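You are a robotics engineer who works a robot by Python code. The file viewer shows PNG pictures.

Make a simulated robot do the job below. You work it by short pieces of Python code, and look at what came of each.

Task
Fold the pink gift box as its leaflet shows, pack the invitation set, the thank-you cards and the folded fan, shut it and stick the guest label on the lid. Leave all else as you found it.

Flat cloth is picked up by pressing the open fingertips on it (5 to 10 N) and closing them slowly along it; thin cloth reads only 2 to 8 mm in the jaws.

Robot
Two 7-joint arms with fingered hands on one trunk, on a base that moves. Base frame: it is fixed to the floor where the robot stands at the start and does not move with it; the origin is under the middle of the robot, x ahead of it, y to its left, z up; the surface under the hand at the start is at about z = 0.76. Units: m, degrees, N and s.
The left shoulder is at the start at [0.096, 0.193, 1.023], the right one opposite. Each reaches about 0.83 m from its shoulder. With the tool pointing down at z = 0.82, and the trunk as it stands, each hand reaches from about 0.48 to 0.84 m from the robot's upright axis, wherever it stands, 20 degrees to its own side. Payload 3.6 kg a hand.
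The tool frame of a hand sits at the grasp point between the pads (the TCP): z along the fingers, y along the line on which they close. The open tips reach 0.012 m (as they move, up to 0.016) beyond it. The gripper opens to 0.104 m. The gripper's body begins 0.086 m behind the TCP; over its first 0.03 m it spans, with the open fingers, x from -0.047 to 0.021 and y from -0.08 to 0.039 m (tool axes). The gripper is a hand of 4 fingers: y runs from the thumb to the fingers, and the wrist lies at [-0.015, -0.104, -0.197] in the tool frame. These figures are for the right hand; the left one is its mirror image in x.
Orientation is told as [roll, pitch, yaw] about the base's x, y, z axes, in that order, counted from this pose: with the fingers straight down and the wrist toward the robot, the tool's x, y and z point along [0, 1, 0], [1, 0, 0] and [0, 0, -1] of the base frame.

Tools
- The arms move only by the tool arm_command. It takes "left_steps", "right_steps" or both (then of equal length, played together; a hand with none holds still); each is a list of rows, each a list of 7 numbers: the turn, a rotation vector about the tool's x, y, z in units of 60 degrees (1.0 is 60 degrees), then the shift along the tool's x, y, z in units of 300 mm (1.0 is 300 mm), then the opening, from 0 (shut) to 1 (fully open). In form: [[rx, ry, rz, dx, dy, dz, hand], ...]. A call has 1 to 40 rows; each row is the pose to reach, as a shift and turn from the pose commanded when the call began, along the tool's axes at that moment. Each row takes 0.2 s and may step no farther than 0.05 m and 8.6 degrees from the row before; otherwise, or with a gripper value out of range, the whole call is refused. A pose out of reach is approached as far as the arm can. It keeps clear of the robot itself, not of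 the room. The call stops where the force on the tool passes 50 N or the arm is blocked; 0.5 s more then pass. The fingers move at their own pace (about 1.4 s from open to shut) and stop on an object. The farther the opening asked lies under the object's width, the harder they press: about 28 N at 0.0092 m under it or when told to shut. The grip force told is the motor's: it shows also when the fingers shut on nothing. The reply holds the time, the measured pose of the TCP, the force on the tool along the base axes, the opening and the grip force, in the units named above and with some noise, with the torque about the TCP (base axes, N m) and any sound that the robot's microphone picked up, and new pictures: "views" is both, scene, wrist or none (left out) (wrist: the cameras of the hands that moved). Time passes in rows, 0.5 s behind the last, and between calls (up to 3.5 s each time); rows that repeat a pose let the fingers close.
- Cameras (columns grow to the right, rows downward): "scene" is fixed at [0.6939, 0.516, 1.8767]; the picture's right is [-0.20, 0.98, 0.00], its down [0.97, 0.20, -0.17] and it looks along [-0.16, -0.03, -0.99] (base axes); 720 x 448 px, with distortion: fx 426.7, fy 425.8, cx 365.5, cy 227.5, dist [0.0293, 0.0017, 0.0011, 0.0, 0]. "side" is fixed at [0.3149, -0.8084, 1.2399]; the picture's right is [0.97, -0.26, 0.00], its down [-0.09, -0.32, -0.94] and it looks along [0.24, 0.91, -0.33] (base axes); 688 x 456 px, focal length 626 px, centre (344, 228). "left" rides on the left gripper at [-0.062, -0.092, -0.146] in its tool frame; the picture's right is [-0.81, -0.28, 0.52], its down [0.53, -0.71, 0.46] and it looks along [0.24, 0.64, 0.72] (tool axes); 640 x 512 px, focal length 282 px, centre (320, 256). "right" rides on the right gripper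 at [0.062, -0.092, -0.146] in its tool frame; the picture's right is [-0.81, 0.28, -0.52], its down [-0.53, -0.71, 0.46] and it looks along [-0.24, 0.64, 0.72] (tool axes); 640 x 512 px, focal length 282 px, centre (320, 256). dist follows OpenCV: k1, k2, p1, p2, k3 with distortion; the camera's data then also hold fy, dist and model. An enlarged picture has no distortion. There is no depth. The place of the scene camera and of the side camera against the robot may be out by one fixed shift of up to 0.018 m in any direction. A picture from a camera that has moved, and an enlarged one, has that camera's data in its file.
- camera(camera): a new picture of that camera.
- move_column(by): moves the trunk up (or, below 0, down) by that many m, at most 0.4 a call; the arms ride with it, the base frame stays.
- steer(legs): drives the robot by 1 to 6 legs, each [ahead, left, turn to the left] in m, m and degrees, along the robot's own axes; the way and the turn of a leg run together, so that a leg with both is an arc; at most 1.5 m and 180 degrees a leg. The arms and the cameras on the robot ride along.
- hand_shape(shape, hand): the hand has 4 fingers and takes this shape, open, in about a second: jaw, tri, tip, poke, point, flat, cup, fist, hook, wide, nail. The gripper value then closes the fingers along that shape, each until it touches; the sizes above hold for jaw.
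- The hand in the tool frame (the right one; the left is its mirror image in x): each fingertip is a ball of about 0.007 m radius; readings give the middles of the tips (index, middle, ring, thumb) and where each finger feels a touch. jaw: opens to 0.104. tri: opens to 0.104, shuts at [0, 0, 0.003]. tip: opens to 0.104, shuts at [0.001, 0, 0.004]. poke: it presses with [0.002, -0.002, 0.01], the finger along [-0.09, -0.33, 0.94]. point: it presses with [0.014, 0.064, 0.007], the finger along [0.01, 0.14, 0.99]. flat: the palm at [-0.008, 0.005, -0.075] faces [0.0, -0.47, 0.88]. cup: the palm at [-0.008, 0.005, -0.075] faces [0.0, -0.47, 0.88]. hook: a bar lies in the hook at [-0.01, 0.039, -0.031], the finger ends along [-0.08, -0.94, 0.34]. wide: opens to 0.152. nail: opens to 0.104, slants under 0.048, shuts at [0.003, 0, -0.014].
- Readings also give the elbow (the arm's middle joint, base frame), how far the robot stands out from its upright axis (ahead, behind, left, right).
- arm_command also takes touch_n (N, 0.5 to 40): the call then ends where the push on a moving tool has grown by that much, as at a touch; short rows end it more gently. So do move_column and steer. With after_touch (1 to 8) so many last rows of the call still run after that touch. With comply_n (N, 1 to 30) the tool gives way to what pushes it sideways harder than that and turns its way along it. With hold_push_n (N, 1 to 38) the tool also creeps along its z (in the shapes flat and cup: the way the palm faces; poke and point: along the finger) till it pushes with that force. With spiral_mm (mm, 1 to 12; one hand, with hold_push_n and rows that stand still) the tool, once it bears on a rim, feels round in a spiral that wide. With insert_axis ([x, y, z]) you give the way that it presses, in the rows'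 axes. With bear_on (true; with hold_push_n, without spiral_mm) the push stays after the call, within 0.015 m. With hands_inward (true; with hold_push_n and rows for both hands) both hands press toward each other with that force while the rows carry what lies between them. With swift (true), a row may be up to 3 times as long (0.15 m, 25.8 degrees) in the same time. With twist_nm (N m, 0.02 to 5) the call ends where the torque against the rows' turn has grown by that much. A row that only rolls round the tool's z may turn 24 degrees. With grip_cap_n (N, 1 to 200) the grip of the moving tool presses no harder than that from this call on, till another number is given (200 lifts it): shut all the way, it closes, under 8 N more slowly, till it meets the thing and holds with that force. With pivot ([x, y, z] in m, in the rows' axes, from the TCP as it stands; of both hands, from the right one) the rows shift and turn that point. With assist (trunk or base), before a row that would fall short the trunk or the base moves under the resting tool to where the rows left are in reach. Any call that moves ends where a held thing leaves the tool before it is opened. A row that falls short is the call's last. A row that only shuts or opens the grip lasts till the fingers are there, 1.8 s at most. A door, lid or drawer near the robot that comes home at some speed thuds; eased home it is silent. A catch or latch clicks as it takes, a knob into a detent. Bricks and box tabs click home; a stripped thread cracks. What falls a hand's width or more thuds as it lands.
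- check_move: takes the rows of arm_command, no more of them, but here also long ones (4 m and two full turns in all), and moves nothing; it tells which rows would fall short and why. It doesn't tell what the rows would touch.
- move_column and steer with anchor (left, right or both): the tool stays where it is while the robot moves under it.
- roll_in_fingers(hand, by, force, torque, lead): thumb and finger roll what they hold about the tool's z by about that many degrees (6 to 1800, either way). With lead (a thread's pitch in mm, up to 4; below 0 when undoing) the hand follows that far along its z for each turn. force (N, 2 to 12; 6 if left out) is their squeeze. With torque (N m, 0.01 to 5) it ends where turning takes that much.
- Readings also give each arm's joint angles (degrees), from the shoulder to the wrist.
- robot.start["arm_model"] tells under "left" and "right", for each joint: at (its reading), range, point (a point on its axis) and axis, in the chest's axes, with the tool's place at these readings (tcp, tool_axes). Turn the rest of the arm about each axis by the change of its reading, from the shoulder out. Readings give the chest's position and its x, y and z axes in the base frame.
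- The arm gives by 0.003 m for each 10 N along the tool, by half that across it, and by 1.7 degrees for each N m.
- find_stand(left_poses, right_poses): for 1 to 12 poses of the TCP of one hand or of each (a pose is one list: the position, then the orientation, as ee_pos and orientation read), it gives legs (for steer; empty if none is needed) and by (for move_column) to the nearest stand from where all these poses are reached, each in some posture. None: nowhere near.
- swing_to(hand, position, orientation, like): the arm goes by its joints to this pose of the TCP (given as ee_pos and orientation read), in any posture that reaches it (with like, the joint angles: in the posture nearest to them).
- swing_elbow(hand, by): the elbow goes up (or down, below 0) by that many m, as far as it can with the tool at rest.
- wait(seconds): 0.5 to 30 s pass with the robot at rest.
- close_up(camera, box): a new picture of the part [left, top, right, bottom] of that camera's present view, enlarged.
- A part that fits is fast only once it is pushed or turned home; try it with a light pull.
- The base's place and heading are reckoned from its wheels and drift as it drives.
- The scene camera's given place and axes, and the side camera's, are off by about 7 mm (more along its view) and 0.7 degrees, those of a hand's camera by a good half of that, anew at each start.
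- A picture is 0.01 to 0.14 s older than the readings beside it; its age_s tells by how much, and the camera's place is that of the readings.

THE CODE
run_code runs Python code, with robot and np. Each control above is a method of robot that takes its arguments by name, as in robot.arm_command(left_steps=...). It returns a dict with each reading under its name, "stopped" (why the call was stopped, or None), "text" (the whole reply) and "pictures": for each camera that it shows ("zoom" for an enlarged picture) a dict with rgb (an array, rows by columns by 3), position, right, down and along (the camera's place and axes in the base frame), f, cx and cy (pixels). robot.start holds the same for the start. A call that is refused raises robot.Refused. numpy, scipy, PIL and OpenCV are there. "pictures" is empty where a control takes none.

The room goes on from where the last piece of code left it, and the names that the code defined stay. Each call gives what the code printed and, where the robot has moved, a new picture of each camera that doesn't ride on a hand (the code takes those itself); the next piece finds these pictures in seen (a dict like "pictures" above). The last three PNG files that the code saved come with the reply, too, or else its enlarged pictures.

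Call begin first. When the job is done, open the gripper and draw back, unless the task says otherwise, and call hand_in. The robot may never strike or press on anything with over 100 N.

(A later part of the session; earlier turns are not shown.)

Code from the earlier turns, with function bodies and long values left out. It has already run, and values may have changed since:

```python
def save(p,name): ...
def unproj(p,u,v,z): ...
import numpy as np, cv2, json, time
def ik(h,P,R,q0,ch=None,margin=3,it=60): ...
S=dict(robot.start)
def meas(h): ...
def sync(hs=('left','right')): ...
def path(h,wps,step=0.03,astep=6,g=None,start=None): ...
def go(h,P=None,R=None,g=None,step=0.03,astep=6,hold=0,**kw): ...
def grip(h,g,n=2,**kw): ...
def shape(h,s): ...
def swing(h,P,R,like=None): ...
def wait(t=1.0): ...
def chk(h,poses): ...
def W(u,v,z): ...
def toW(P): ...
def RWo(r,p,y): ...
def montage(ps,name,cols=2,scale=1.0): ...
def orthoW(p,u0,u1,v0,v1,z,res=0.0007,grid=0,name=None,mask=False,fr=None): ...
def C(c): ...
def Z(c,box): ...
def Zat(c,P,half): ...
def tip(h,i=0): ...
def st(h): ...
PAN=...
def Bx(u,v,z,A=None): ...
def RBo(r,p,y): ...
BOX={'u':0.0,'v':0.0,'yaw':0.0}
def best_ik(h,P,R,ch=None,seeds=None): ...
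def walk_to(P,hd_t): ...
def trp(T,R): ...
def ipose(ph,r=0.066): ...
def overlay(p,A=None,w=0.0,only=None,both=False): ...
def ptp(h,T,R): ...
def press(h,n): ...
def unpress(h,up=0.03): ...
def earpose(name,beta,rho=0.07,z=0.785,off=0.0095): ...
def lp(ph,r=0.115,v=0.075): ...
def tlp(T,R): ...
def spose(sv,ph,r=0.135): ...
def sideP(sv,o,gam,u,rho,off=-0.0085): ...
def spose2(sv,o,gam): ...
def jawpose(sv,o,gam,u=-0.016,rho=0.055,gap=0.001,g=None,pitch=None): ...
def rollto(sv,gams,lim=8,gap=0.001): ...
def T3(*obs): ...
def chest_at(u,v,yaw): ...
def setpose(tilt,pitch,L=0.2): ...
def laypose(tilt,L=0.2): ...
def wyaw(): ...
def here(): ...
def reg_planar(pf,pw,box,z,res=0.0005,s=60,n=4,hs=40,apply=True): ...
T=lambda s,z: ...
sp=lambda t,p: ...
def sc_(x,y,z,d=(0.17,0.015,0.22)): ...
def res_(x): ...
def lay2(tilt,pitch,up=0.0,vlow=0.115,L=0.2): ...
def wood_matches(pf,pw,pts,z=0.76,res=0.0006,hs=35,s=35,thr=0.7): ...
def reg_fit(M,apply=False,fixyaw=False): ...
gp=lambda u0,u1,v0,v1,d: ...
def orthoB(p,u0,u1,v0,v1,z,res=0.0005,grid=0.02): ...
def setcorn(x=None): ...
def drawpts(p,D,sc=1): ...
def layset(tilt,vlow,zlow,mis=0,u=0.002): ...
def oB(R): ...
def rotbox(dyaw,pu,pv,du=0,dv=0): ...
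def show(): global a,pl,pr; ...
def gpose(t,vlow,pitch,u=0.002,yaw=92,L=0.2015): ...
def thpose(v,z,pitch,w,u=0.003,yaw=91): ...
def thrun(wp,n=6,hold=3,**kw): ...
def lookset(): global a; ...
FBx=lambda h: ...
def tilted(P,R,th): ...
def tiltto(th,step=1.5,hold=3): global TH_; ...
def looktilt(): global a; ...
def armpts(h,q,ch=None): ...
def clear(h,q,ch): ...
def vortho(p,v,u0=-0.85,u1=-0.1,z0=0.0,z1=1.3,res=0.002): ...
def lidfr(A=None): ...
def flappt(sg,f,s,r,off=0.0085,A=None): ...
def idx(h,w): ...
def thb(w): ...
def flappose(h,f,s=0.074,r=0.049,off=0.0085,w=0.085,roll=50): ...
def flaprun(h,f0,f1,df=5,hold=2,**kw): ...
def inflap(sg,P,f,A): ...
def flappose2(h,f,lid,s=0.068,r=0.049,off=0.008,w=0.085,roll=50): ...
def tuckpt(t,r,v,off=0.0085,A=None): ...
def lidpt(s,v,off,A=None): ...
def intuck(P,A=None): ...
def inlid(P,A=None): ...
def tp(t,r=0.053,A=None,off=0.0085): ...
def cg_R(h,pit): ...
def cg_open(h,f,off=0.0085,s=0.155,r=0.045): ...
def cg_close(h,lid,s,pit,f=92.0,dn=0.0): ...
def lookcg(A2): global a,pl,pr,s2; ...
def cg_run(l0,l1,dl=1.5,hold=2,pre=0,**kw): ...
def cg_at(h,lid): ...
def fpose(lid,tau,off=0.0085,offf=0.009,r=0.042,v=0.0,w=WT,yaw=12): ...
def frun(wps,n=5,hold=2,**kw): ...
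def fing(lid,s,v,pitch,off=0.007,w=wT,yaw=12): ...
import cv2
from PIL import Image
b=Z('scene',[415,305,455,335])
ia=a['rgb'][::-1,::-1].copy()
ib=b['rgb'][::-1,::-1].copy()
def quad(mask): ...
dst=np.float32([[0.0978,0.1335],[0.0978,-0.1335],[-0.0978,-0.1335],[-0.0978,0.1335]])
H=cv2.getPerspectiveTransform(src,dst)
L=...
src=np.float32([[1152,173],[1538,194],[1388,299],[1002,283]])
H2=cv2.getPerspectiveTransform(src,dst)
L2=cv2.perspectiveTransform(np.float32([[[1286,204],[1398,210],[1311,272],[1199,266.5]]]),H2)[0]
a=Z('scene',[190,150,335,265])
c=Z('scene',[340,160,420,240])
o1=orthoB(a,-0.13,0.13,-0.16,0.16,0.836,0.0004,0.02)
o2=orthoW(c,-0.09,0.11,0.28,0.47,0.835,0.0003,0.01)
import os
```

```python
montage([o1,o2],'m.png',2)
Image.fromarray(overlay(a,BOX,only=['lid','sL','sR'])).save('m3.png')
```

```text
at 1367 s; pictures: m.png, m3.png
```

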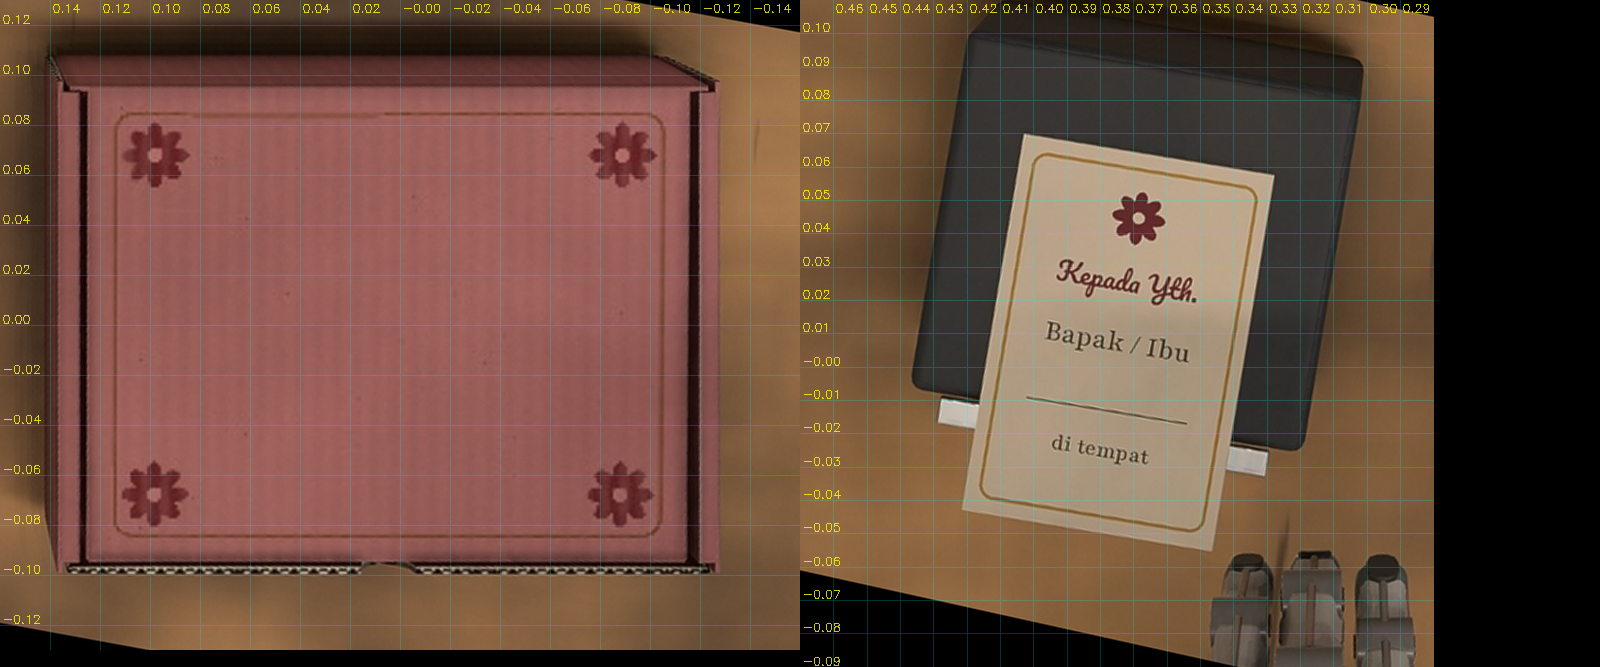

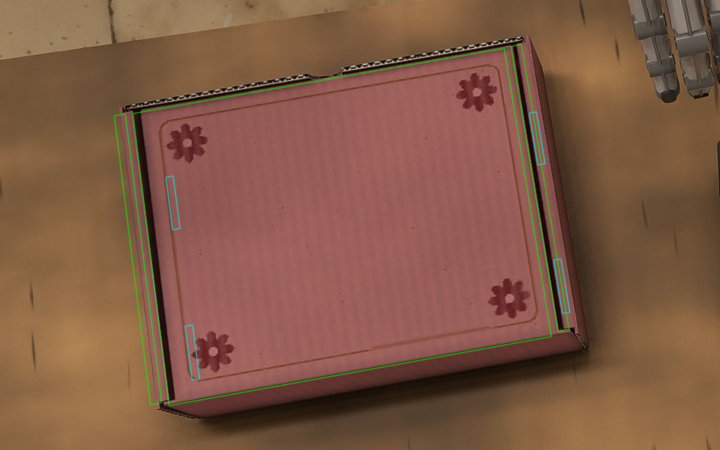

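```python
rotbox(0,0,0,0,0.0048)
go('left',W(-0.06,0.47,0.95),RWo(0,-25,0),step=0.03,hold=3)
pl=C('left'); zl=Zat('left',W(0.005,0.375,0.83),110); zs=Z('scene',[340,160,420,240]); zd=Zat('side',W(0.005,0.375,0.81),45)
montage([pl,zl,zs,zd],'m.png',2)
print(robot.start['arm_model']['left'].keys() if isinstance(robot.start['arm_model']['left'],dict) else robot.start['arm_model']['left'])
```

```text
left W [-0.0584  0.4708  0.9496] o [ -0.5 -25.1  -0.1] F [ 0.4 -0.4  0.2] w 0.0982 gf 0.1 q [107, 98, -81, 126, 37, -37, 61] T None
dict_keys(['at', 'range', 'point', 'axis', 'slides', 'tcp', 'tool_axes'])
at 1368 s; pictures: scene, side, m.png
```

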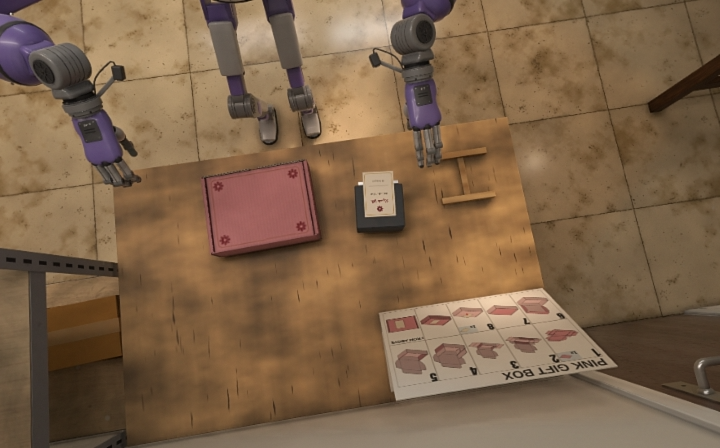

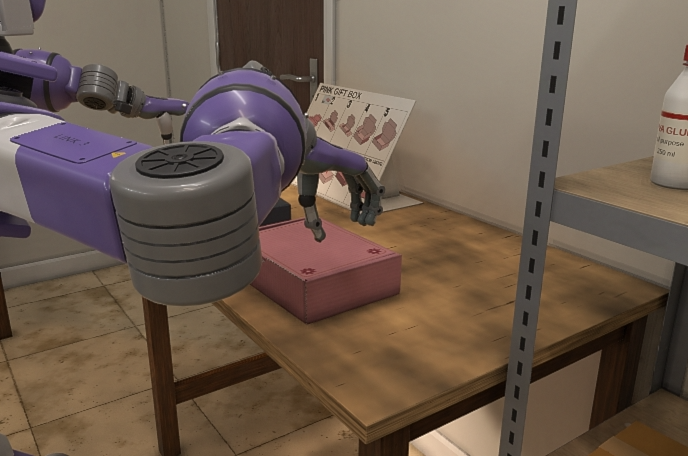

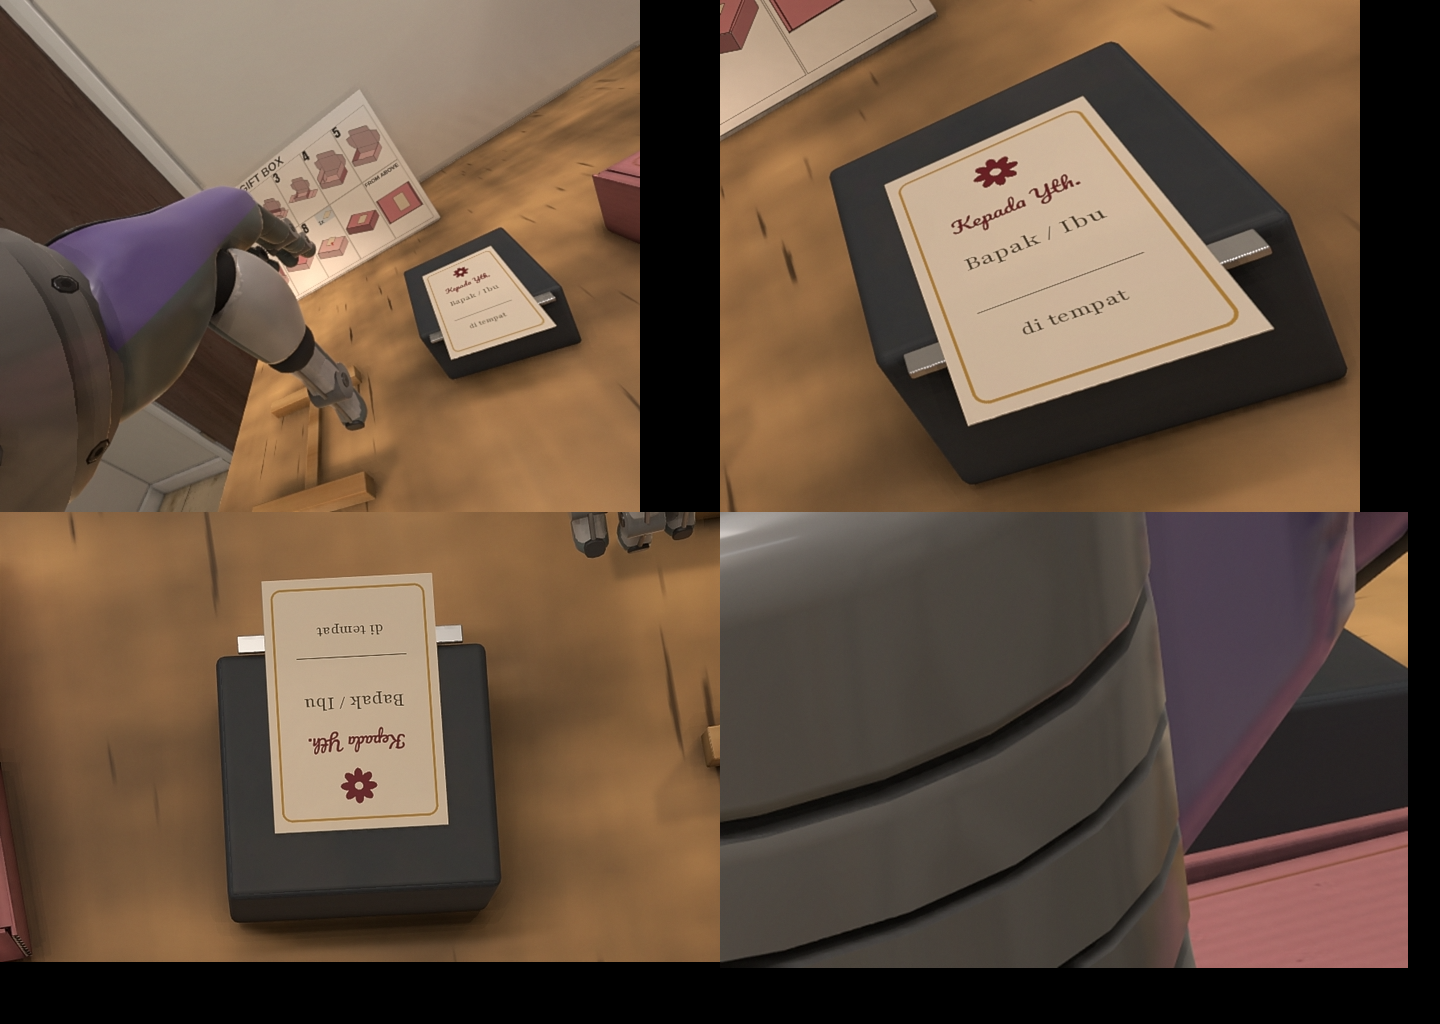

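```python
def tri(obs):
    A_=np.zeros((3,3)); b_=np.zeros(3); rays=[]
    for p,(x,y) in obs:
        P0=unproj(p,x,y,0.80); P1=unproj(p,x,y,0.86); d=(P1-P0)/np.linalg.norm(P1-P0); M=np.eye(3)-np.outer(d,d); A_+=M; b_+=M@P0; rays.append((P0,M))
    X=np.linalg.solve(A_,b_); return X,max(np.linalg.norm(M@(X-P0)) for P0,M in rays)
LC={}
for nm,pa,pb in [('nl',(248,426),(432,61)),('nr',(554,329),(261,69)),('fr',(364,96),(275,321)),('fl',(164,185),(448,312)),('barl',(190,373),(462,113)),('barr',(551,247),(237,124))]:
    X,e=tri([(zl,pa),(zs,pb)]); LC[nm]=X; print(nm,toW(X),round(e,4))
print(np.linalg.norm(LC['nl']-LC['nr']),np.linalg.norm(LC['nl']-LC['fl']),np.linalg.norm(LC['nr']-LC['fr']),np.linalg.norm(LC['fl']-LC['fr']))
print(robot.start['arm_model']['left']['range'])
print(BOX)
r=best_ik('left',W(-0.037,0.382,0.835),RWo(0,-70,-9.3),chest_at(-0.75,0.1,0)); print(r)
```

```text
nl [-0.0423  0.4212  0.8356] 0.0005
nr [-0.055   0.3463  0.8361] 0.0002
fr [0.0575 0.3275 0.8353] 0.0005
fl [0.07   0.4025 0.8354] 0.0004
barl [-0.0164  0.4287  0.8347] 0.0008
barr [-0.033   0.3305  0.835 ] 0.0003
0.07594993016531487 0.11387526493362192 0.11404982099330854 0.07600985909224327
[[-66.0, 170.0], [-23.0, 147.0], [-147.0, 147.0], [2.0, 144.0], [-164.0, 164.0], [-115.0, 115.0], [-172.0, 172.0]]
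{'u': np.float64(-0.02517815072182507), 'v': np.float64(0.08004288991214786), 'yaw': np.float64(-2.0809469515344587), 'F': 90, 'B': 89.5, 'lid': 91, 'fL': 87, 'fR': 87, 'eFR': 90, 'eBR': 90, 'eFL': 90, 'eBL': 92, 'oL': 90, 'sL': 90, 'iL': 90, 'oR': 90, 'sR': 90, 'iR': 90, 'tuck': 90}
[ 74.9594  45.2954 -69.578   65.5632  80.8203  44.4493 -13.9338]
at 1368 s; pictures: none, as the robot has not moved
```

```python
Lc=sum(LC[k] for k in ('nl','nr','fr','fl'))/4
ds=(LC['fl']+LC['fr']-LC['nl']-LC['nr']); ds[2]=0; ds/=np.linalg.norm(ds)
LW=toW(Lc); dsW=toW(Lc+ds)-LW; Lyaw=np.degrees(np.arctan2(dsW[1],dsW[0])); print(LW,Lyaw)
def Lp(s,v,z=0):  # s from the near edge
    c,s_=np.cos(np.radians(Lyaw)),np.sin(np.radians(Lyaw)); x=s-0.057
    return W(LW[0]+c*x-s_*v,LW[1]+s_*x+c*v,0.8355+z)
poses=[(Lp(-0.04,0),RWo(0,-72,Lyaw)),(Lp(0.009,0),RWo(0,-72,Lyaw)),(Bx(-0.034,-0.019,0.886),RBo(0,-60,0)),(Bx(-0.08,-0.019,0.86),RBo(0,-50,0))]
print(armpts('left',np.array([75,45,-70,65,80,44,-14.]),chest_at(-0.75,0.1,0)))
for st_ in [(-0.597,0.122,-4.2),(-0.68,0.1,-4),(-0.72,0.05,-4),(-0.72,0.0,-4),(-0.72,0.1,-4),(-0.76,0.05,-4)]:
    ch=chest_at(*st_); print(st_)
    for P,R in poses:
        q=best_ik('left',P,R,ch)
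        if q is None: print('   none'); continue
        pts=armpts('left',q,ch)
        print('  ',q.round(0),[toW(p).round(3).tolist() for p in pts][1:], clear('left',q,ch))
```

```text
[0.0076 0.3744 0.8356] -9.465683793565534
[[-0.1296  0.0951  1.1102]
 [-0.157   0.1573  1.1102]
 [-0.1424  0.236   1.0617]
 [-0.0818  0.4103  0.9412]
 [-0.0067  0.4422  0.8893]
 [ 0.1679  0.4541  0.8015]
 [ 0.2191  0.4669  0.8169]
 [ 0.3863  0.4937  0.8291]]
(-0.597, 0.122, -4.2)
   [  7.  24.  10. 109.  13.  23.  14.] [[-0.503, 0.308, 1.11], [-0.537, 0.349, 1.033], [-0.588, 0.448, 0.843], [-0.497, 0.454, 0.81], [-0.303, 0.441, 0.797], [-0.251, 0.433, 0.815], [-0.088, 0.391, 0.836]] (np.float64(0.716), np.float64(0.216), array([-0.59,  0.45,  0.84]), array([-0.3 ,  0.44,  0.8 ]))
   [ 16.  28.   3. 103.  24.  22.   4.] [[-0.503, 0.308, 1.11], [-0.523, 0.354, 1.031], [-0.54, 0.459, 0.838], [-0.448, 0.46, 0.807], [-0.254, 0.433, 0.797], [-0.203, 0.425, 0.815], [-0.04, 0.382, 0.836]] (np.float64(0.702), np.float64(0.175), array([-0.54,  0.46,  0.84]), array([-0.25,  0.43,  0.8 ]))
   [ 50.  13. -59. 113. -66. -67.  71.] [[-0.503, 0.308, 1.11], [-0.473, 0.327, 1.024], [-0.389, 0.344, 0.821], [-0.345, 0.258, 0.827], [-0.282, 0.085, 0.894], [-0.228, 0.083, 0.901], [-0.06, 0.062, 0.886]] (np.float64(0.388), np.float64(0.134), array([-0.39,  0.34,  0.82]), array([-0.28,  0.09,  0.89]))
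   [ 60.  19. -75. 120. -52. -87.  73.] [[-0.503, 0.308, 1.11], [-0.459, 0.335, 1.032], [-0.347, 0.369, 0.846], [-0.328, 0.274, 0.849], [-0.323, 0.087, 0.907], [-0.268, 0.085, 0.904], [-0.106, 0.064, 0.86]] (np.float64(0.401), np.float64(0.18), array([-0.35,  0.37,  0.85]), array([-0.32,  0.09,  0.91]))
(-0.68, 0.1, -4)
   [ 37.  60. -41.  95.  79.  50. -24.] [[-0.587, 0.287, 1.11], [-0.577, 0.367, 1.064], [-0.53, 0.545, 0.943], [-0.454, 0.528, 0.886], [-0.303, 0.441, 0.797], [-0.251, 0.433, 0.815], [-0.088, 0.39, 0.835]] (np.float64(0.716), np.float64(0.216), array([-0.53,  0.55,  0.94]), array([-0.3 ,  0.44,  0.8 ]))
   [ 53.  58. -53.  86.  82.  50. -22.] [[-0.587, 0.287, 1.11], [-0.563, 0.364, 1.063], [-0.485, 0.53, 0.942], [-0.408, 0.516, 0.886], [-0.254, 0.433, 0.797], [-0.203, 0.425, 0.815], [-0.04, 0.382, 0.836]] (np.float64(0.702), np.float64(0.175), array([-0.49,  0.53,  0.94]), array([-0.25,  0.43,  0.8 ]))
   [ 63.  17. -59. 102. -56. -63.  79.] [[-0.587, 0.287, 1.11], [-0.54, 0.31, 1.033], [-0.415, 0.34, 0.854], [-0.36, 0.26, 0.851], [-0.282, 0.085, 0.894], [-0.228, 0.083, 0.901], [-0.06, 0.062, 0.886]] (np.float64(0.388), np.float64(0.134), array([-0.41,  0.34,  0.85]), array([-0.28,  0.09,  0.89]))
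   [ 57.  17. -58. 111. -47. -69.  69.] [[-0.587, 0.287, 1.11], [-0.547, 0.311, 1.029], [-0.438, 0.344, 0.841], [-0.39, 0.261, 0.846], [-0.323, 0.087, 0.907], [-0.268, 0.085, 0.904], [-0.106, 0.064, 0.86]] (np.float64(0.401), np.float64(0.18), array([-0.44,  0.34,  0.84]), array([-0.32,  0.09,  0.91]))
(-0.72, 0.05, -4)
   [ 66.  65. -75.  81.  86.  59. -12.] [[-0.627, 0.237, 1.11], [-0.599, 0.32, 1.078], [-0.514, 0.501, 0.986], [-0.443, 0.501, 0.92], [-0.303, 0.441, 0.797], [-0.251, 0.433, 0.815], [-0.088, 0.39, 0.836]] (np.float64(0.716), np.float64(0.216), array([-0.51,  0.5 ,  0.99]), array([-0.3 ,  0.44,  0.8 ]))
   [ 66.  57. -66.  70.  79.  51.  -8.] [[-0.627, 0.237, 1.11], [-0.593, 0.313, 1.068], [-0.491, 0.475, 0.958], [-0.414, 0.48, 0.901], [-0.254, 0.433, 0.797], [-0.203, 0.425, 0.815], [-0.04, 0.382, 0.836]] (np.float64(0.702), np.float64(0.175), array([-0.49,  0.47,  0.96]), array([-0.25,  0.43,  0.8 ]))
   [ 82.  30. -78.  99. -44. -70.  97.] [[-0.627, 0.237, 1.11], [-0.562, 0.278, 1.058], [-0.397, 0.349, 0.93], [-0.345, 0.271, 0.907], [-0.282, 0.085, 0.894], [-0.228, 0.083, 0.901], [-0.06, 0.062, 0.886]] (np.float64(0.388), np.float64(0.134), array([-0.4 ,  0.35,  0.93]), array([-0.28,  0.09,  0.89]))
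   [ 60.  25. -55. 109. -41. -63.  73.] [[-0.627, 0.237, 1.11], [-0.584, 0.273, 1.035], [-0.466, 0.335, 0.86], [-0.407, 0.257, 0.86], [-0.323, 0.087, 0.907], [-0.268, 0.085, 0.904], [-0.106, 0.064, 0.86]] (np.float64(0.401), np.float64(0.18), array([-0.47,  0.33,  0.86]), array([-0.32,  0.09,  0.91]))
(-0.72, 0.0, -4)
   [ 59.  66. -64.  73.  77.  57.  -1.] [[-0.627, 0.187, 1.11], [-0.603, 0.27, 1.076], [-0.526, 0.453, 0.98], [-0.454, 0.469, 0.918], [-0.303, 0.441, 0.797], [-0.251, 0.433, 0.815], [-0.088, 0.39, 0.836]] (np.float64(0.716), np.float64(0.216), array([-0.53,  0.45,  0.98]), array([-0.3 ,  0.44,  0.8 ]))
   [ 61.  56. -54.  61.  64.  49.   6.] [[-0.627, 0.187, 1.11], [-0.596, 0.262, 1.065], [-0.5, 0.424, 0.949], [-0.423, 0.446, 0.895], [-0.254, 0.433, 0.797], [-0.203, 0.425, 0.815], [-0.04, 0.382, 0.836]] (np.float64(0.702), np.float64(0.175), array([-0.5 ,  0.42,  0.95]), array([-0.25,  0.43,  0.8 ]))
   [ 56.  25. -42. 103. -52. -46.  78.] [[-0.627, 0.187, 1.11], [-0.59, 0.223, 1.032], [-0.483, 0.29, 0.852], [-0.408, 0.229, 0.849], [-0.282, 0.085, 0.894], [-0.228, 0.083, 0.901], [-0.06, 0.062, 0.886]] (np.float64(0.388), np.float64(0.134), array([-0.48,  0.29,  0.85]), array([-0.28,  0.09,  0.89]))
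   [ 80.  41. -80. 113. -34. -73.  94.] [[-0.627, 0.187, 1.11], [-0.57, 0.244, 1.063], [-0.421, 0.356, 0.946], [-0.375, 0.275, 0.922], [-0.323, 0.087, 0.907], [-0.268, 0.085, 0.904], [-0.106, 0.064, 0.86]] (np.float64(0.401), np.float64(0.18), array([-0.42,  0.36,  0.95]), array([-0.32,  0.09,  0.91]))
(-0.72, 0.1, -4)
   [ 53.  60. -56.  87.  83.  52. -22.] [[-0.627, 0.287, 1.11], [-0.604, 0.366, 1.066], [-0.529, 0.537, 0.95], [-0.452, 0.524, 0.892], [-0.303, 0.441, 0.797], [-0.251, 0.433, 0.815], [-0.088, 0.39, 0.836]] (np.float64(0.716), np.float64(0.216), array([-0.53,  0.54,  0.95]), array([-0.3 ,  0.44,  0.8 ]))
   [ 60.  52. -55.  76.  78.  46. -17.] [[-0.627, 0.287, 1.11], [-0.595, 0.359, 1.06], [-0.498, 0.51, 0.933], [-0.417, 0.503, 0.881], [-0.254, 0.433, 0.797], [-0.203, 0.425, 0.815], [-0.04, 0.382, 0.836]] (np.float64(0.702), np.float64(0.175), array([-0.5 ,  0.51,  0.93]), array([-0.25,  0.43,  0.8 ]))
   [ 84.  21. -81.  94. -44. -73.  96.] [[-0.627, 0.287, 1.11], [-0.556, 0.316, 1.057], [-0.38, 0.356, 0.93], [-0.333, 0.274, 0.907], [-0.282, 0.085, 0.894], [-0.228, 0.083, 0.901], [-0.06, 0.062, 0.886]] (np.float64(0.388), np.float64(0.134), array([-0.38,  0.36,  0.93]), array([-0.28,  0.09,  0.89]))
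   [ 65.  18. -60. 104. -43. -68.  74.] [[-0.627, 0.287, 1.11], [-0.577, 0.312, 1.035], [-0.445, 0.346, 0.862], [-0.393, 0.264, 0.861], [-0.323, 0.087, 0.907], [-0.268, 0.085, 0.904], [-0.106, 0.064, 0.86]] (np.float64(0.401), np.float64(0.18), array([-0.45,  0.35,  0.86]), array([-0.32,  0.09,  0.91]))
(-0.76, 0.05, -4)
   [ 65.  59. -66.  71.  79.  52.  -7.] [[-0.667, 0.237, 1.11], [-0.635, 0.314, 1.069], [-0.537, 0.48, 0.962], [-0.46, 0.487, 0.904], [-0.303, 0.441, 0.797], [-0.251, 0.433, 0.815], [-0.088, 0.39, 0.836]] (np.float64(0.716), np.float64(0.216), array([-0.54,  0.48,  0.96]), array([-0.3 ,  0.44,  0.8 ]))
   [ 68.  49. -57.  58.  66.  46.   1.] [[-0.667, 0.237, 1.11], [-0.626, 0.304, 1.06], [-0.507, 0.443, 0.937], [-0.427, 0.459, 0.886], [-0.254, 0.433, 0.797], [-0.203, 0.425, 0.815], [-0.04, 0.382, 0.836]] (np.float64(0.702), np.float64(0.175), array([-0.51,  0.44,  0.94]), array([-0.25,  0.43,  0.8 ]))
   [ 85.  27. -79.  90. -43. -65. 100.] [[-0.667, 0.237, 1.11], [-0.597, 0.274, 1.06], [-0.422, 0.334, 0.941], [-0.363, 0.263, 0.916], [-0.282, 0.085, 0.894], [-0.228, 0.083, 0.901], [-0.06, 0.062, 0.886]] (np.float64(0.388), np.float64(0.134), array([-0.42,  0.33,  0.94]), array([-0.28,  0.09,  0.89]))
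   [ 84.  31. -80. 101. -32. -71.  93.] [[-0.667, 0.237, 1.11], [-0.6, 0.279, 1.061], [-0.431, 0.353, 0.941], [-0.381, 0.274, 0.919], [-0.323, 0.087, 0.907], [-0.268, 0.085, 0.904], [-0.106, 0.064, 0.86]] (np.float64(0.401), np.float64(0.18), array([-0.43,  0.35,  0.94]), array([-0.32,  0.09,  0.91]))
at 1368 s; pictures: none, as the robot has not moved
```

```python
print(here())
walk_to(W(-0.72,0.05,0),-4.2)
print(here()); st('left'); st('right')
wait(1)
ps=C('scene'); pl=C('left'); pr=C('right')
montage([pl,pr],'m.png',2)
```

```text
(array([-0.597,  0.119,  0.   ]), np.float64(-4.1))
[-0.1051, -0.0891, -5.6] None 
(array([-0.723,  0.046,  0.   ]), np.float64(-29.6))
left W [-0.0853  0.1374  0.9486] o [ -0.5 -25.1 -25.2] F [-0.5  0.1 -0.7] w 0.0982 gf 0.0 q [107, 98, -81, 126, 37, -37, 62] T None
right W [-0.4227 -0.3853  0.9594] o [  0.2 -10.1 -25.4] F [-0.2 -0.5 -0.6] w 0.0502 gf 0.2 q [105, 77, -66, 139, 53, -72, 61] T None
at 1372 s; pictures: scene, side, m.png
```

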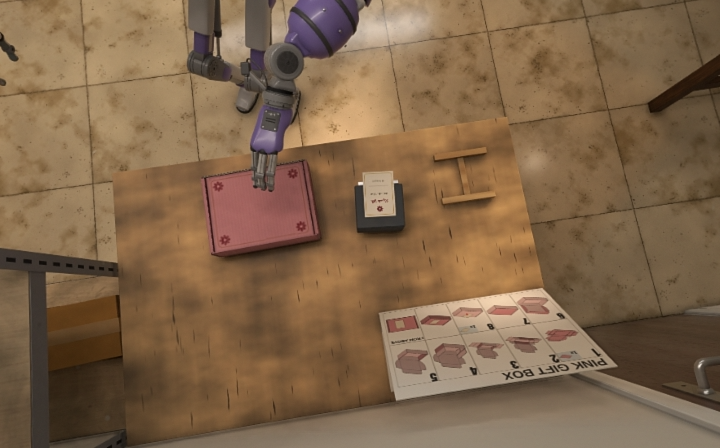

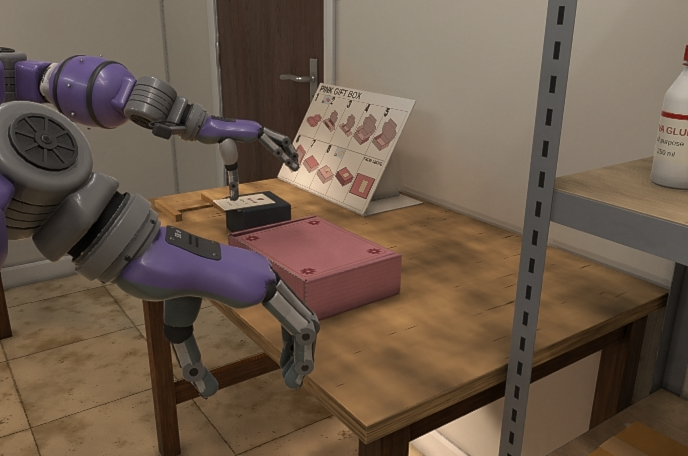

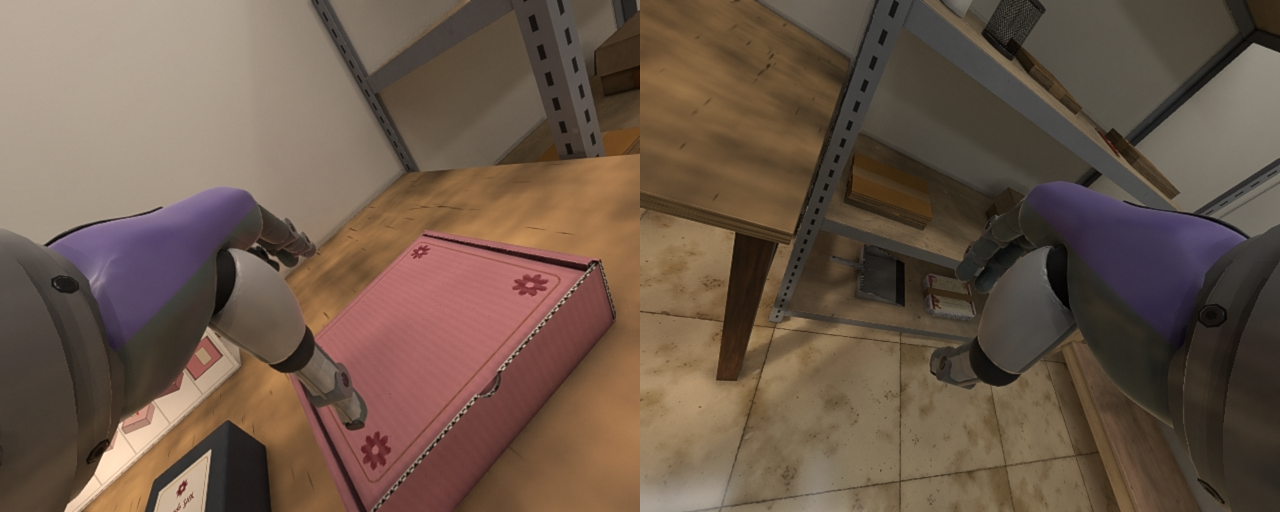

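```python
walk_to(W(-0.72,0.05,0),19.8)
print(here()); st('left'); st('right')
wait(1)
ps=C('scene'); pl=C('left'); pr=C('right')
montage([pl,pr],'m.png',2)
```

```text
[-0.1049, -0.0815, 19.3] None 
(array([-0.72 ,  0.053,  0.   ]), np.float64(-4.7))
left W [-0.1792  0.4006  0.9501] o [ -0.5 -25.1  -0.4] F [-0.1 -0.2 -0.1] w 0.0982 gf 0.0 q [107, 98, -81, 126, 37, -37, 62] T None
right W [-0.264  -0.2176  0.9589] o [  0.1 -10.2  -0.6] F [ 0.1 -0.   0. ] w 0.0502 gf 0.1 q [105, 77, -66, 139, 53, -72, 61] T None
at 1375 s; pictures: scene, side, m.png
```

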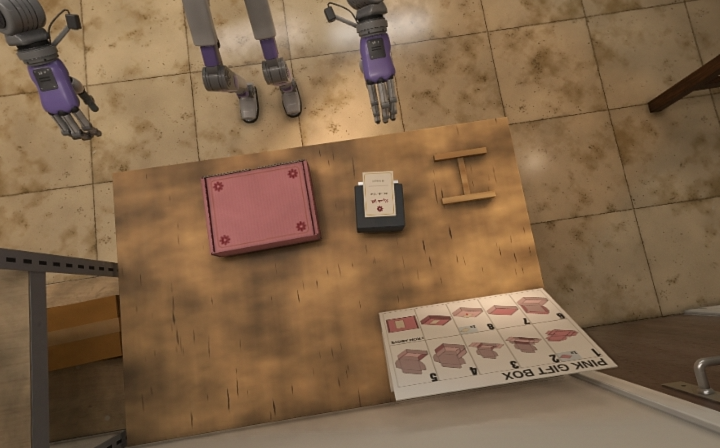

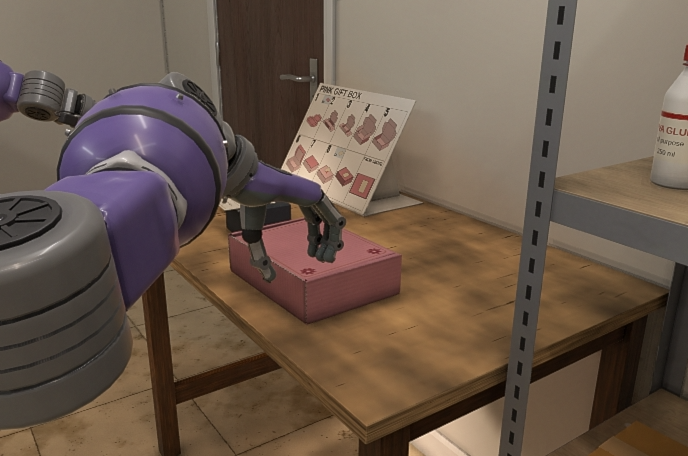

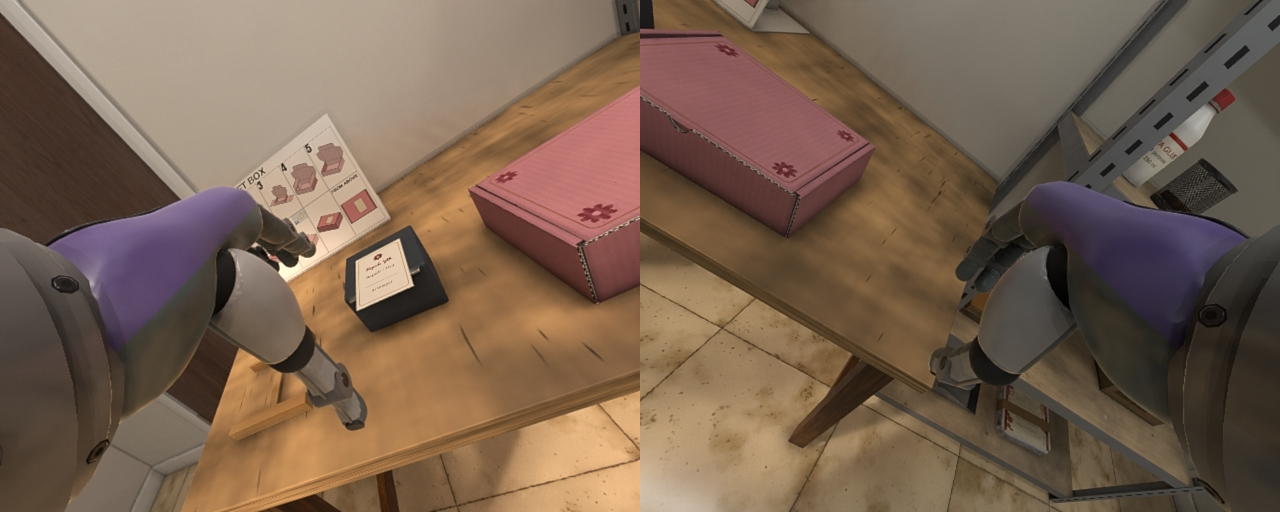

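```python
M1=wood_matches(ps,pl,gp(-0.15,0.2,0.2,0.55,0.035),thr=0.7)
M2=wood_matches(ps,pr,gp(-0.18,0.2,-0.28,0.1,0.035),thr=0.7)
print(len(M1),len(M2))
print(reg_fit(M1)); print(reg_fit(M2)); print(reg_fit(list(M1)+list(M2)))
```

```text
38 61
shift [-0.84 -0.51  0.03] [ 0.7 11.  10.   2.4  1.   0.1  0.7  0.5  0.2  0.4 19.2  0.3  1.   4.4  0.5 21.  11.3  0.7 16.8 12.   0.5  8.9  2.5  0.9 14.7  1.6  4.7  2.1  0.8  0.1  0.1
  0.5  0.8  3.3  0.5  2.   0.6  0.6]
[-0.8416 -0.5074  0.0328]
shift [-2.13 -0.22  0.03] [ 1.5  1.1 12.5  0.7  0.8  0.4  0.6  0.6  1.6  0.4  0.4  0.4  0.8  0.9  0.2  0.3  0.2  0.3  0.8  0.1  0.2  0.5  0.4 17.3  0.3  0.5  0.3  0.2  0.5 23.2  0.8
  0.9  0.3  0.2  1.4 21.3  0.4  0.4  0.4  0.6  4.1  0.5  0.1  0.1  0.3  0.1  0.2  6.3  0.4  0.5  1.4  1.2  1.2  0.9  1.   0.2  0.8  0.6  0.9  0.9  1.4]
[-2.1305 -0.2171  0.0347]
shift [-1.69 -0.29 -0.09] [ 1.  10.6  9.7  2.2  1.2  0.6  0.2  0.4  0.4  0.8 19.8  0.8  0.8  5.1  1.  21.5 11.9  0.2 17.3 11.5  0.1  8.4  2.3  1.3 14.6  1.2  4.5  2.1  1.4  0.1  0.2
  1.1  0.8  3.6  0.6  2.2  0.5  0.5  1.7  1.  12.8  1.   0.8  0.2  0.3  0.2  1.5  0.4  0.4  0.6  0.4  1.   0.1  0.4  0.2  0.1  0.8  0.   0.2  0.4  0.2 17.4
  0.4  0.4  0.2  0.2  0.5 22.9  0.8  1.   0.5  0.3  1.6 21.6  0.5  0.2  0.3  0.4  4.1  0.8  0.4  0.3  0.4  0.3  0.4  6.1  0.4  0.4  1.5  1.4  1.5  1.3  0.9
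  0.6  0.9  0.8  1.3  1.   1.5]
[-1.6892 -0.2907 -0.0881]
at 1375 s; pictures: none, as the robot has not moved
```

```python
reg_fit(list(M1)+list(M2),apply=True)
sync('left'); sync('right')
print(chk('right',[(W(-0.27,-0.2,0.90),RWo(0,-60,0),0.5)]))
print(chk('left',[(W(-0.13,0.39,0.91),RWo(0,-60,Lyaw),1.0),(Lp(-0.05,0,0.01),RWo(0,-72,Lyaw),1.0)]))
shape('left','tri')
go('right',W(-0.27,-0.2,0.90),RWo(0,-60,0))
go('left',W(-0.14,0.395,0.92),RWo(0,-60,Lyaw),g=0.3,hold=3)
print(S['left'].keys() if isinstance(S.get('left'),dict) else S.keys())
P,R=meas('left')[:2]
for i in range(4): print(i,(R.T@(tip('left',i)-P)).round(4))
```

```text
shift [-1.69 -0.29 -0.09] [ 1.  10.6  9.7  2.2  1.2  0.6  0.2  0.4  0.4  0.8 19.8  0.8  0.8  5.1  1.  21.5 11.9  0.2 17.3 11.5  0.1  8.4  2.3  1.3 14.6  1.2  4.5  2.1  1.4  0.1  0.2
  1.1  0.8  3.6  0.6  2.2  0.5  0.5  1.7  1.  12.8  1.   0.8  0.2  0.3  0.2  1.5  0.4  0.4  0.6  0.4  1.   0.1  0.4  0.2  0.1  0.8  0.   0.2  0.4  0.2 17.4
  0.4  0.4  0.2  0.2  0.5 22.9  0.8  1.   0.5  0.3  1.6 21.6  0.5  0.2  0.3  0.4  4.1  0.8  0.4  0.3  0.4  0.3  0.4  6.1  0.4  0.4  1.5  1.4  1.5  1.3  0.9
  0.6  0.9  0.8  1.3  1.   1.5]
frame shift mm [-1.7 -0.3  0. ] deg -0.09
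right hand would fall short: row 1 (row 1: joint 4 at its end (1 is at the shoulder); short by 0.052 m and 41.0 degrees; another posture of the arm reaches the last pose; with assist the robot looks for a place from which the rows are in reach)
right fingertips at the last pose, as now bent (base frame): [[0.421, -0.118, 0.925], [0.428, -0.133, 0.925], [0.432, -0.149, 0.928], [0.393, -0.137, 0.87]]
every row is in reach
left fingertips at the last pose, as now bent (base frame): [[0.346, 0.479, 0.898], [0.343, 0.495, 0.9], [0.335, 0.511, 0.901], [0.308, 0.475, 0.789]]
  !! right off by 0.0511 m 41.7 deg
  >> right hand out of reach, approached as far as the arm can: row 2 (row 2: joint 4 at its end (1 is at the shoulder); short by 0.004 m and 3.0 degrees)
right W [-0.264  -0.2139  0.9488] o [  0.3 -18.3  -0.6] F [-0.6  0.7  0.7] w 0.0502 gf 0.1 q [100, 81, -68, 144, 38, -66, 68] T None
left W [-0.1392  0.3953  0.919 ] o [  0.  -60.1  -9.2] F [0.  0.  0.1] w 0.0299 gf 0.0 q [112, 89, -116, 112, -74, -46, 154] T None
dict_keys(['stopped', 'text', 'time', 'left_ee_pos', 'left_orientation', 'left_force', 'left_moment', 'left_grip_width', 'left_gripper_force', 'left_shape', 'left_fingertips', 'left_joint angles', 'left_elbow', 'right_ee_pos', 'right_orientation', 'right_force', 'right_moment', 'right_grip_width', 'right_gripper_force', 'right_shape', 'right_fingertips', 'right_joint angles', 'right_elbow', 'trunk travel left (down, up)', 'robot x, y, heading', 'stands out', 'chest position', 'chest axes', 'pictures', 'arm_model', "right joints allow a turn about the tool's z of", 'left_mean force', 'right_mean force', 'right hand out of reach, approached as far as the arm can', "left joints allow a turn about the tool's z of", 'left hand out of reach, approached as far as the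 arm can', 'left_touch', 'stopped in row 10 (left hand)', 'left_still pressing with', 'stopped in row 10 (right hand)', 'right_touch', 'stopped in row 4 (left hand)', 'stopped in row 8 (right hand)', 'stopped in row 7 (left hand)', 'stopped in row 6 (right hand)', 'stopped in row 7 (right hand)', 'right_still pressing with', 'stopped in row 9 (left hand)', 'stopped in row 6 (left hand)', 'stopped in row 3 (left hand)', 'heard', 'stopped in row 8 (left hand)', 'stopped in row 5 (left hand)', 'stopped in row 2 (left hand)'])
0 [-0.0084  0.0225  0.0039]
1 [0.0076 0.0223 0.0038]
2 [ 0.0247 -0.0073 -0.056 ]
3 [-0.0001 -0.0241  0.0031]
at 1380 s; pictures: scene, side
```

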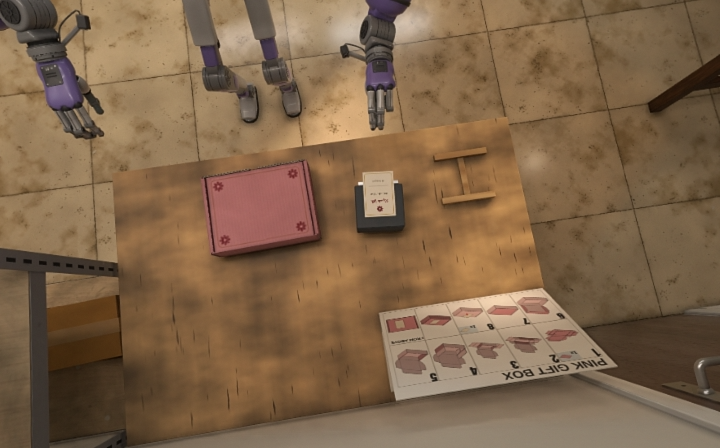

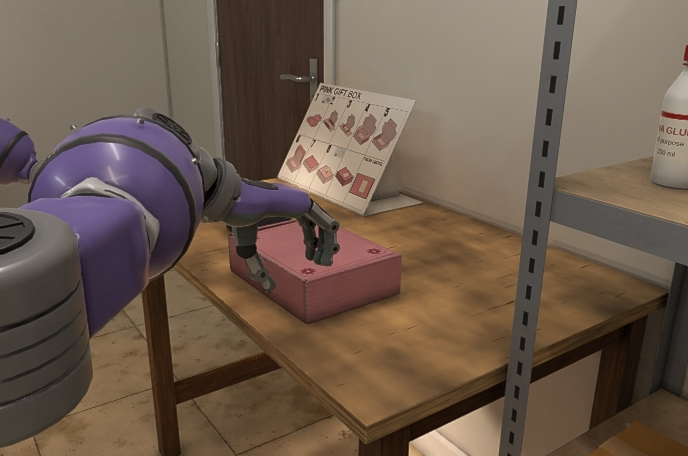

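```python
sync('right')
print(chk('right',[(W(-0.17,-0.25,0.88),RWo(0,-30,0),0.5),(W(-0.14,-0.25,0.83),RWo(0,-50,0),0.5)]))
P=W(-0.14,0.395,0.92); R=RWo(0,-60,Lyaw)
q=ik('left',P,R,np.array([66,65,-75,81,86,59,-12.])); print(q)
qq=q if not isinstance(q,tuple) else q[0]
for P2,R2 in poses:
    r=ik('left',P2,R2,np.array(qq)); print(r)
```

```text
every row is in reach
right fingertips at the last pose, as now bent (base frame): [[0.567, -0.109, 0.852], [0.574, -0.125, 0.852], [0.578, -0.14, 0.856], [0.531, -0.132, 0.803]]
(array([ 67.1137,  89.8441, -71.0491, 111.9829, 105.8281,  44.9643, -25.9471]), np.float64(0.00019823799341224844))
(array([ 65.0948,  65.9433, -73.9137,  81.3803,  86.4245,  59.4197, -12.4649]), np.float64(2.6740236468535066e-05))
(array([ 69.6029,  58.47  , -71.9064,  70.8067,  82.6033,  53.9425,  -8.4643]), np.float64(2.734269476608701e-06))
(array([ 77.3338,  28.9441, -72.4481,  99.6836, 133.5435,  67.3057, -86.7272]), np.float64(6.428150197974112e-06))
(array([ 75.691 ,  31.8331, -73.8294, 109.9016, 144.2015,  73.9926, -93.5681]), np.float64(3.480714585282041e-05))
at 1380 s; pictures: scene, side
```

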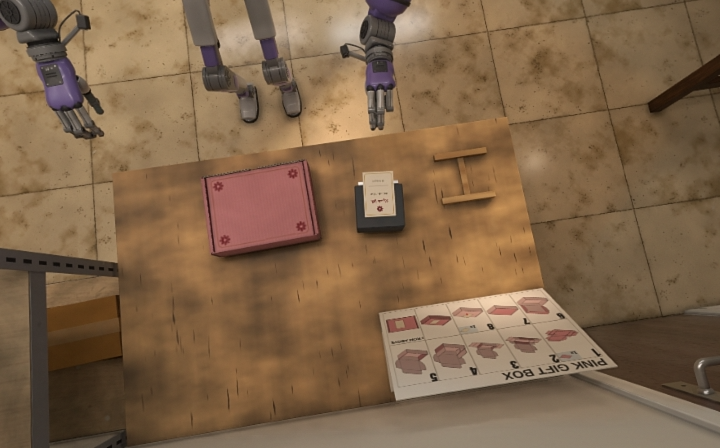

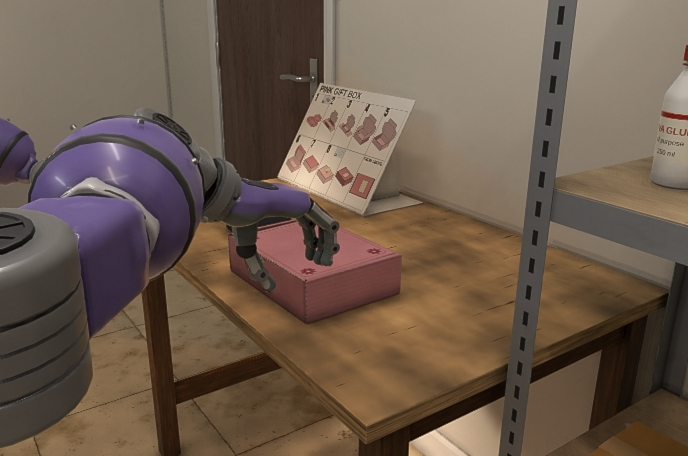

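```python
path('right',[(W(-0.17,-0.25,0.88),RWo(0,-30,0),0.5),(W(-0.14,-0.25,0.83),RWo(0,-50,0),0.5)]) if False else None
go('right',W(-0.17,-0.25,0.88),RWo(0,-30,0)); go('right',W(-0.14,-0.25,0.83),RWo(0,-50,0))
P=W(-0.13,0.395,1.0); R=RWo(0,-65,Lyaw)
go('left',P,R)
q,e=ik('left',P,R,np.array([66,85,-71,111,105,45,-25.])); print(q,e)
swing('left',P,R,like=[float(x) for x in q])
go('left',Lp(-0.07,0,0.04),RWo(0,-70,Lyaw),g=0.3,hold=2)
print([toW(p).round(3).tolist() for p in armpts('left',np.array(S['left_joint angles']))])
pl=C('left'); save(pl,'m.png')
```

```text
right W [-0.1677 -0.2487  0.8804] o [ -0.2 -30.    0.3] F [ 0.1 -0.3 -0.8] w 0.0502 gf 0.1 q [86, 73, -72, 123, 7, -46, 78] T None
right W [-0.1374 -0.25    0.8313] o [ -0.5 -50.    0.3] F [-0.1  0.6 -0.2] w 0.0504 gf 0.1 q [68, 64, -68, 109, -47, -44, 114] T None
left W [-0.1324  0.3952  1.0031] o [  0.6 -65.  -10.3] F [0.6 0.5 0.7] w 0.0306 gf 0.0 q [116, 94, -107, 116, -70, -38, 151] T None
[ 71.3799  94.3783 -65.518  116.2896 110.695   41.6082 -27.3671] 1.9328266209220482e-06
left W [-0.129   0.3961  0.9976] o [ -0.1 -64.9  -9.6] F [-0.3  0.  -1.4] w 0.0306 gf 0.1 q [89, 93, -83, 115, 110, 40, -28] T None
left W [-0.1162  0.3959  0.8758] o [ -0.6 -69.9  -9. ] F [0.1 0.6 0. ] w 0.0306 gf 0.1 q [77, 77, -89, 95, 95, 61, -17] T None
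[[-0.63, 0.168, 1.112], [-0.625, 0.236, 1.112], [-0.602, 0.325, 1.097], [-0.531, 0.526, 1.042], [-0.462, 0.519, 0.975], [-0.333, 0.447, 0.846], [-0.281, 0.438, 0.862], [-0.117, 0.396, 0.877]]
at 1390 s; pictures: scene, side, m.png
```

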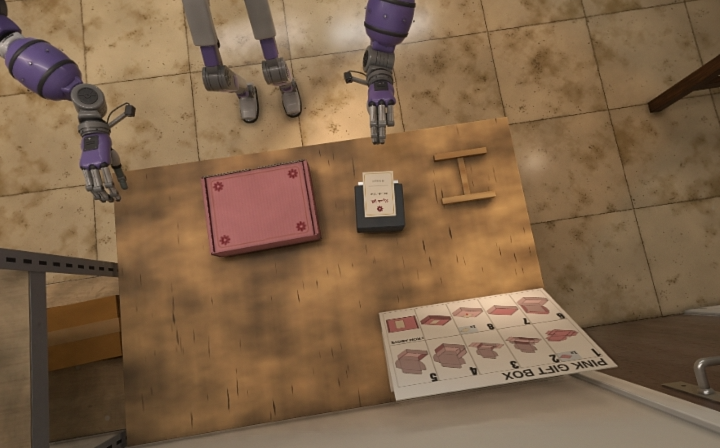

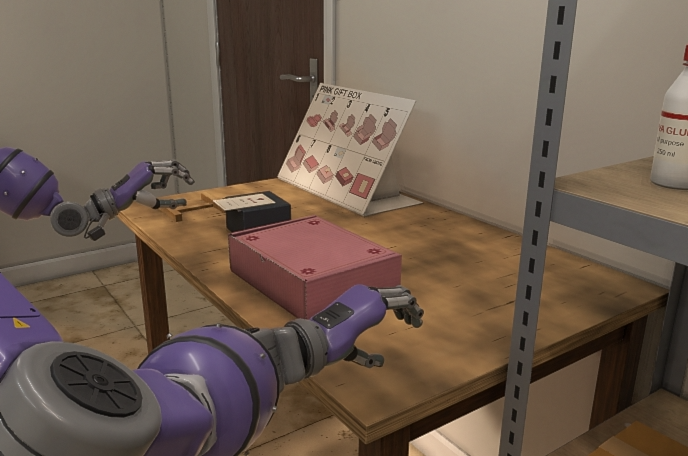

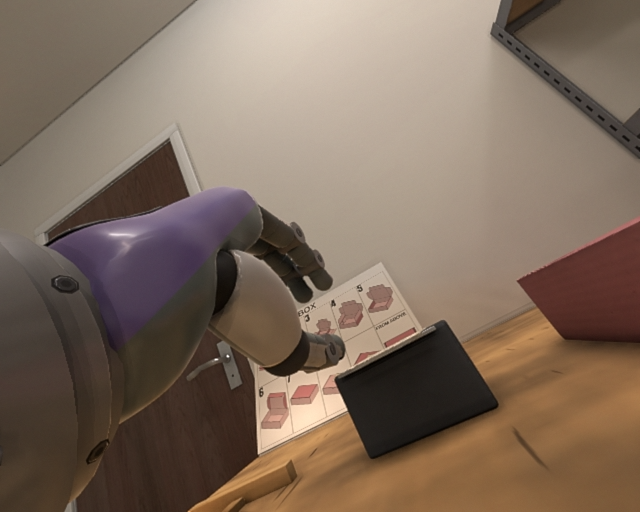

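```python
def tips_tool(h):
    P,R=meas(h)[:2]; return np.array([R.T@(tip(h,i)-P) for i in range(4)])
def prof(h,cam='side',x=0.0,res=0.0004,P=None,R=None,half=75):
    P0,R0=meas(h)[:2]; p=Zat(cam,P0+R0@[0,-0.03,-0.08],half)
    zs=np.arange(-0.24,0.13,res); ys=np.arange(0.08,-0.15,-res)
    Zg,Yg=np.meshgrid(zs,ys); pts=P0+np.stack([np.full(Zg.size,x),Yg.ravel(),Zg.ravel()],1)@R0.T
    d=pts-np.array(p['position']); al=d@np.array(p['along'])
    mx=(p['cx']+p['f']*(d@np.array(p['right']))/al).reshape(Zg.shape).astype(np.float32); my=(p['cy']+p['f']*(d@np.array(p['down']))/al).reshape(Zg.shape).astype(np.float32)
    im=cv2.remap(np.ascontiguousarray(p['rgb']),mx,my,cv2.INTER_CUBIC)
    ov=im.copy()
    for z in np.arange(-0.24,0.13,0.02):
        c=int((z+0.24)/res); cv2.line(ov,(c,0),(c,im.shape[0]),(0,255,255),1); cv2.putText(im,'%.2f'%z,(c+2,12),0,0.35,(255,255,0),1)
    for y in np.arange(-0.14,0.08,0.02):
        r=int((0.08-y)/res); cv2.line(ov,(0,r),(im.shape[1],r),(0,255,255),1); cv2.putText(im,'%.2f'%y,(2,r-2),0,0.35,(255,255,0),1)
    im=cv2.addWeighted(im,0.8,ov,0.2,0)
    for t in tips_tool(h): cv2.circle(im,(int((t[2]+0.24)/res),int((0.08-t[1])/res)),int(0.007/res),(0,255,0),1)
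    return im
i1=prof('left',half=110); print(tips_tool('left').round(4))
grip('left',0.0,6,grip_cap_n=8); print(tips_tool('left').round(4))
i2=prof('left',half=110)
montage([i1,i2],'m.png',1)
```

```text
[[-0.0084  0.0225  0.0039]
 [ 0.0076  0.0223  0.0038]
 [ 0.0259 -0.0068 -0.0551]
 [-0.0001 -0.0241  0.0031]]
left W [-0.1164  0.3958  0.8757] o [ -0.5 -69.8  -9. ] F [-0.1  0.7 -0.9] w 0.0 gf 8.0 q [77, 77, -89, 96, 95, 61, -17] T None
[[-0.0092  0.0024  0.0043]
 [ 0.0083  0.0035  0.0032]
 [ 0.0251 -0.0052 -0.065 ]
 [-0.0008 -0.0037  0.0022]]
at 1393 s; pictures: scene, side, m.png
```

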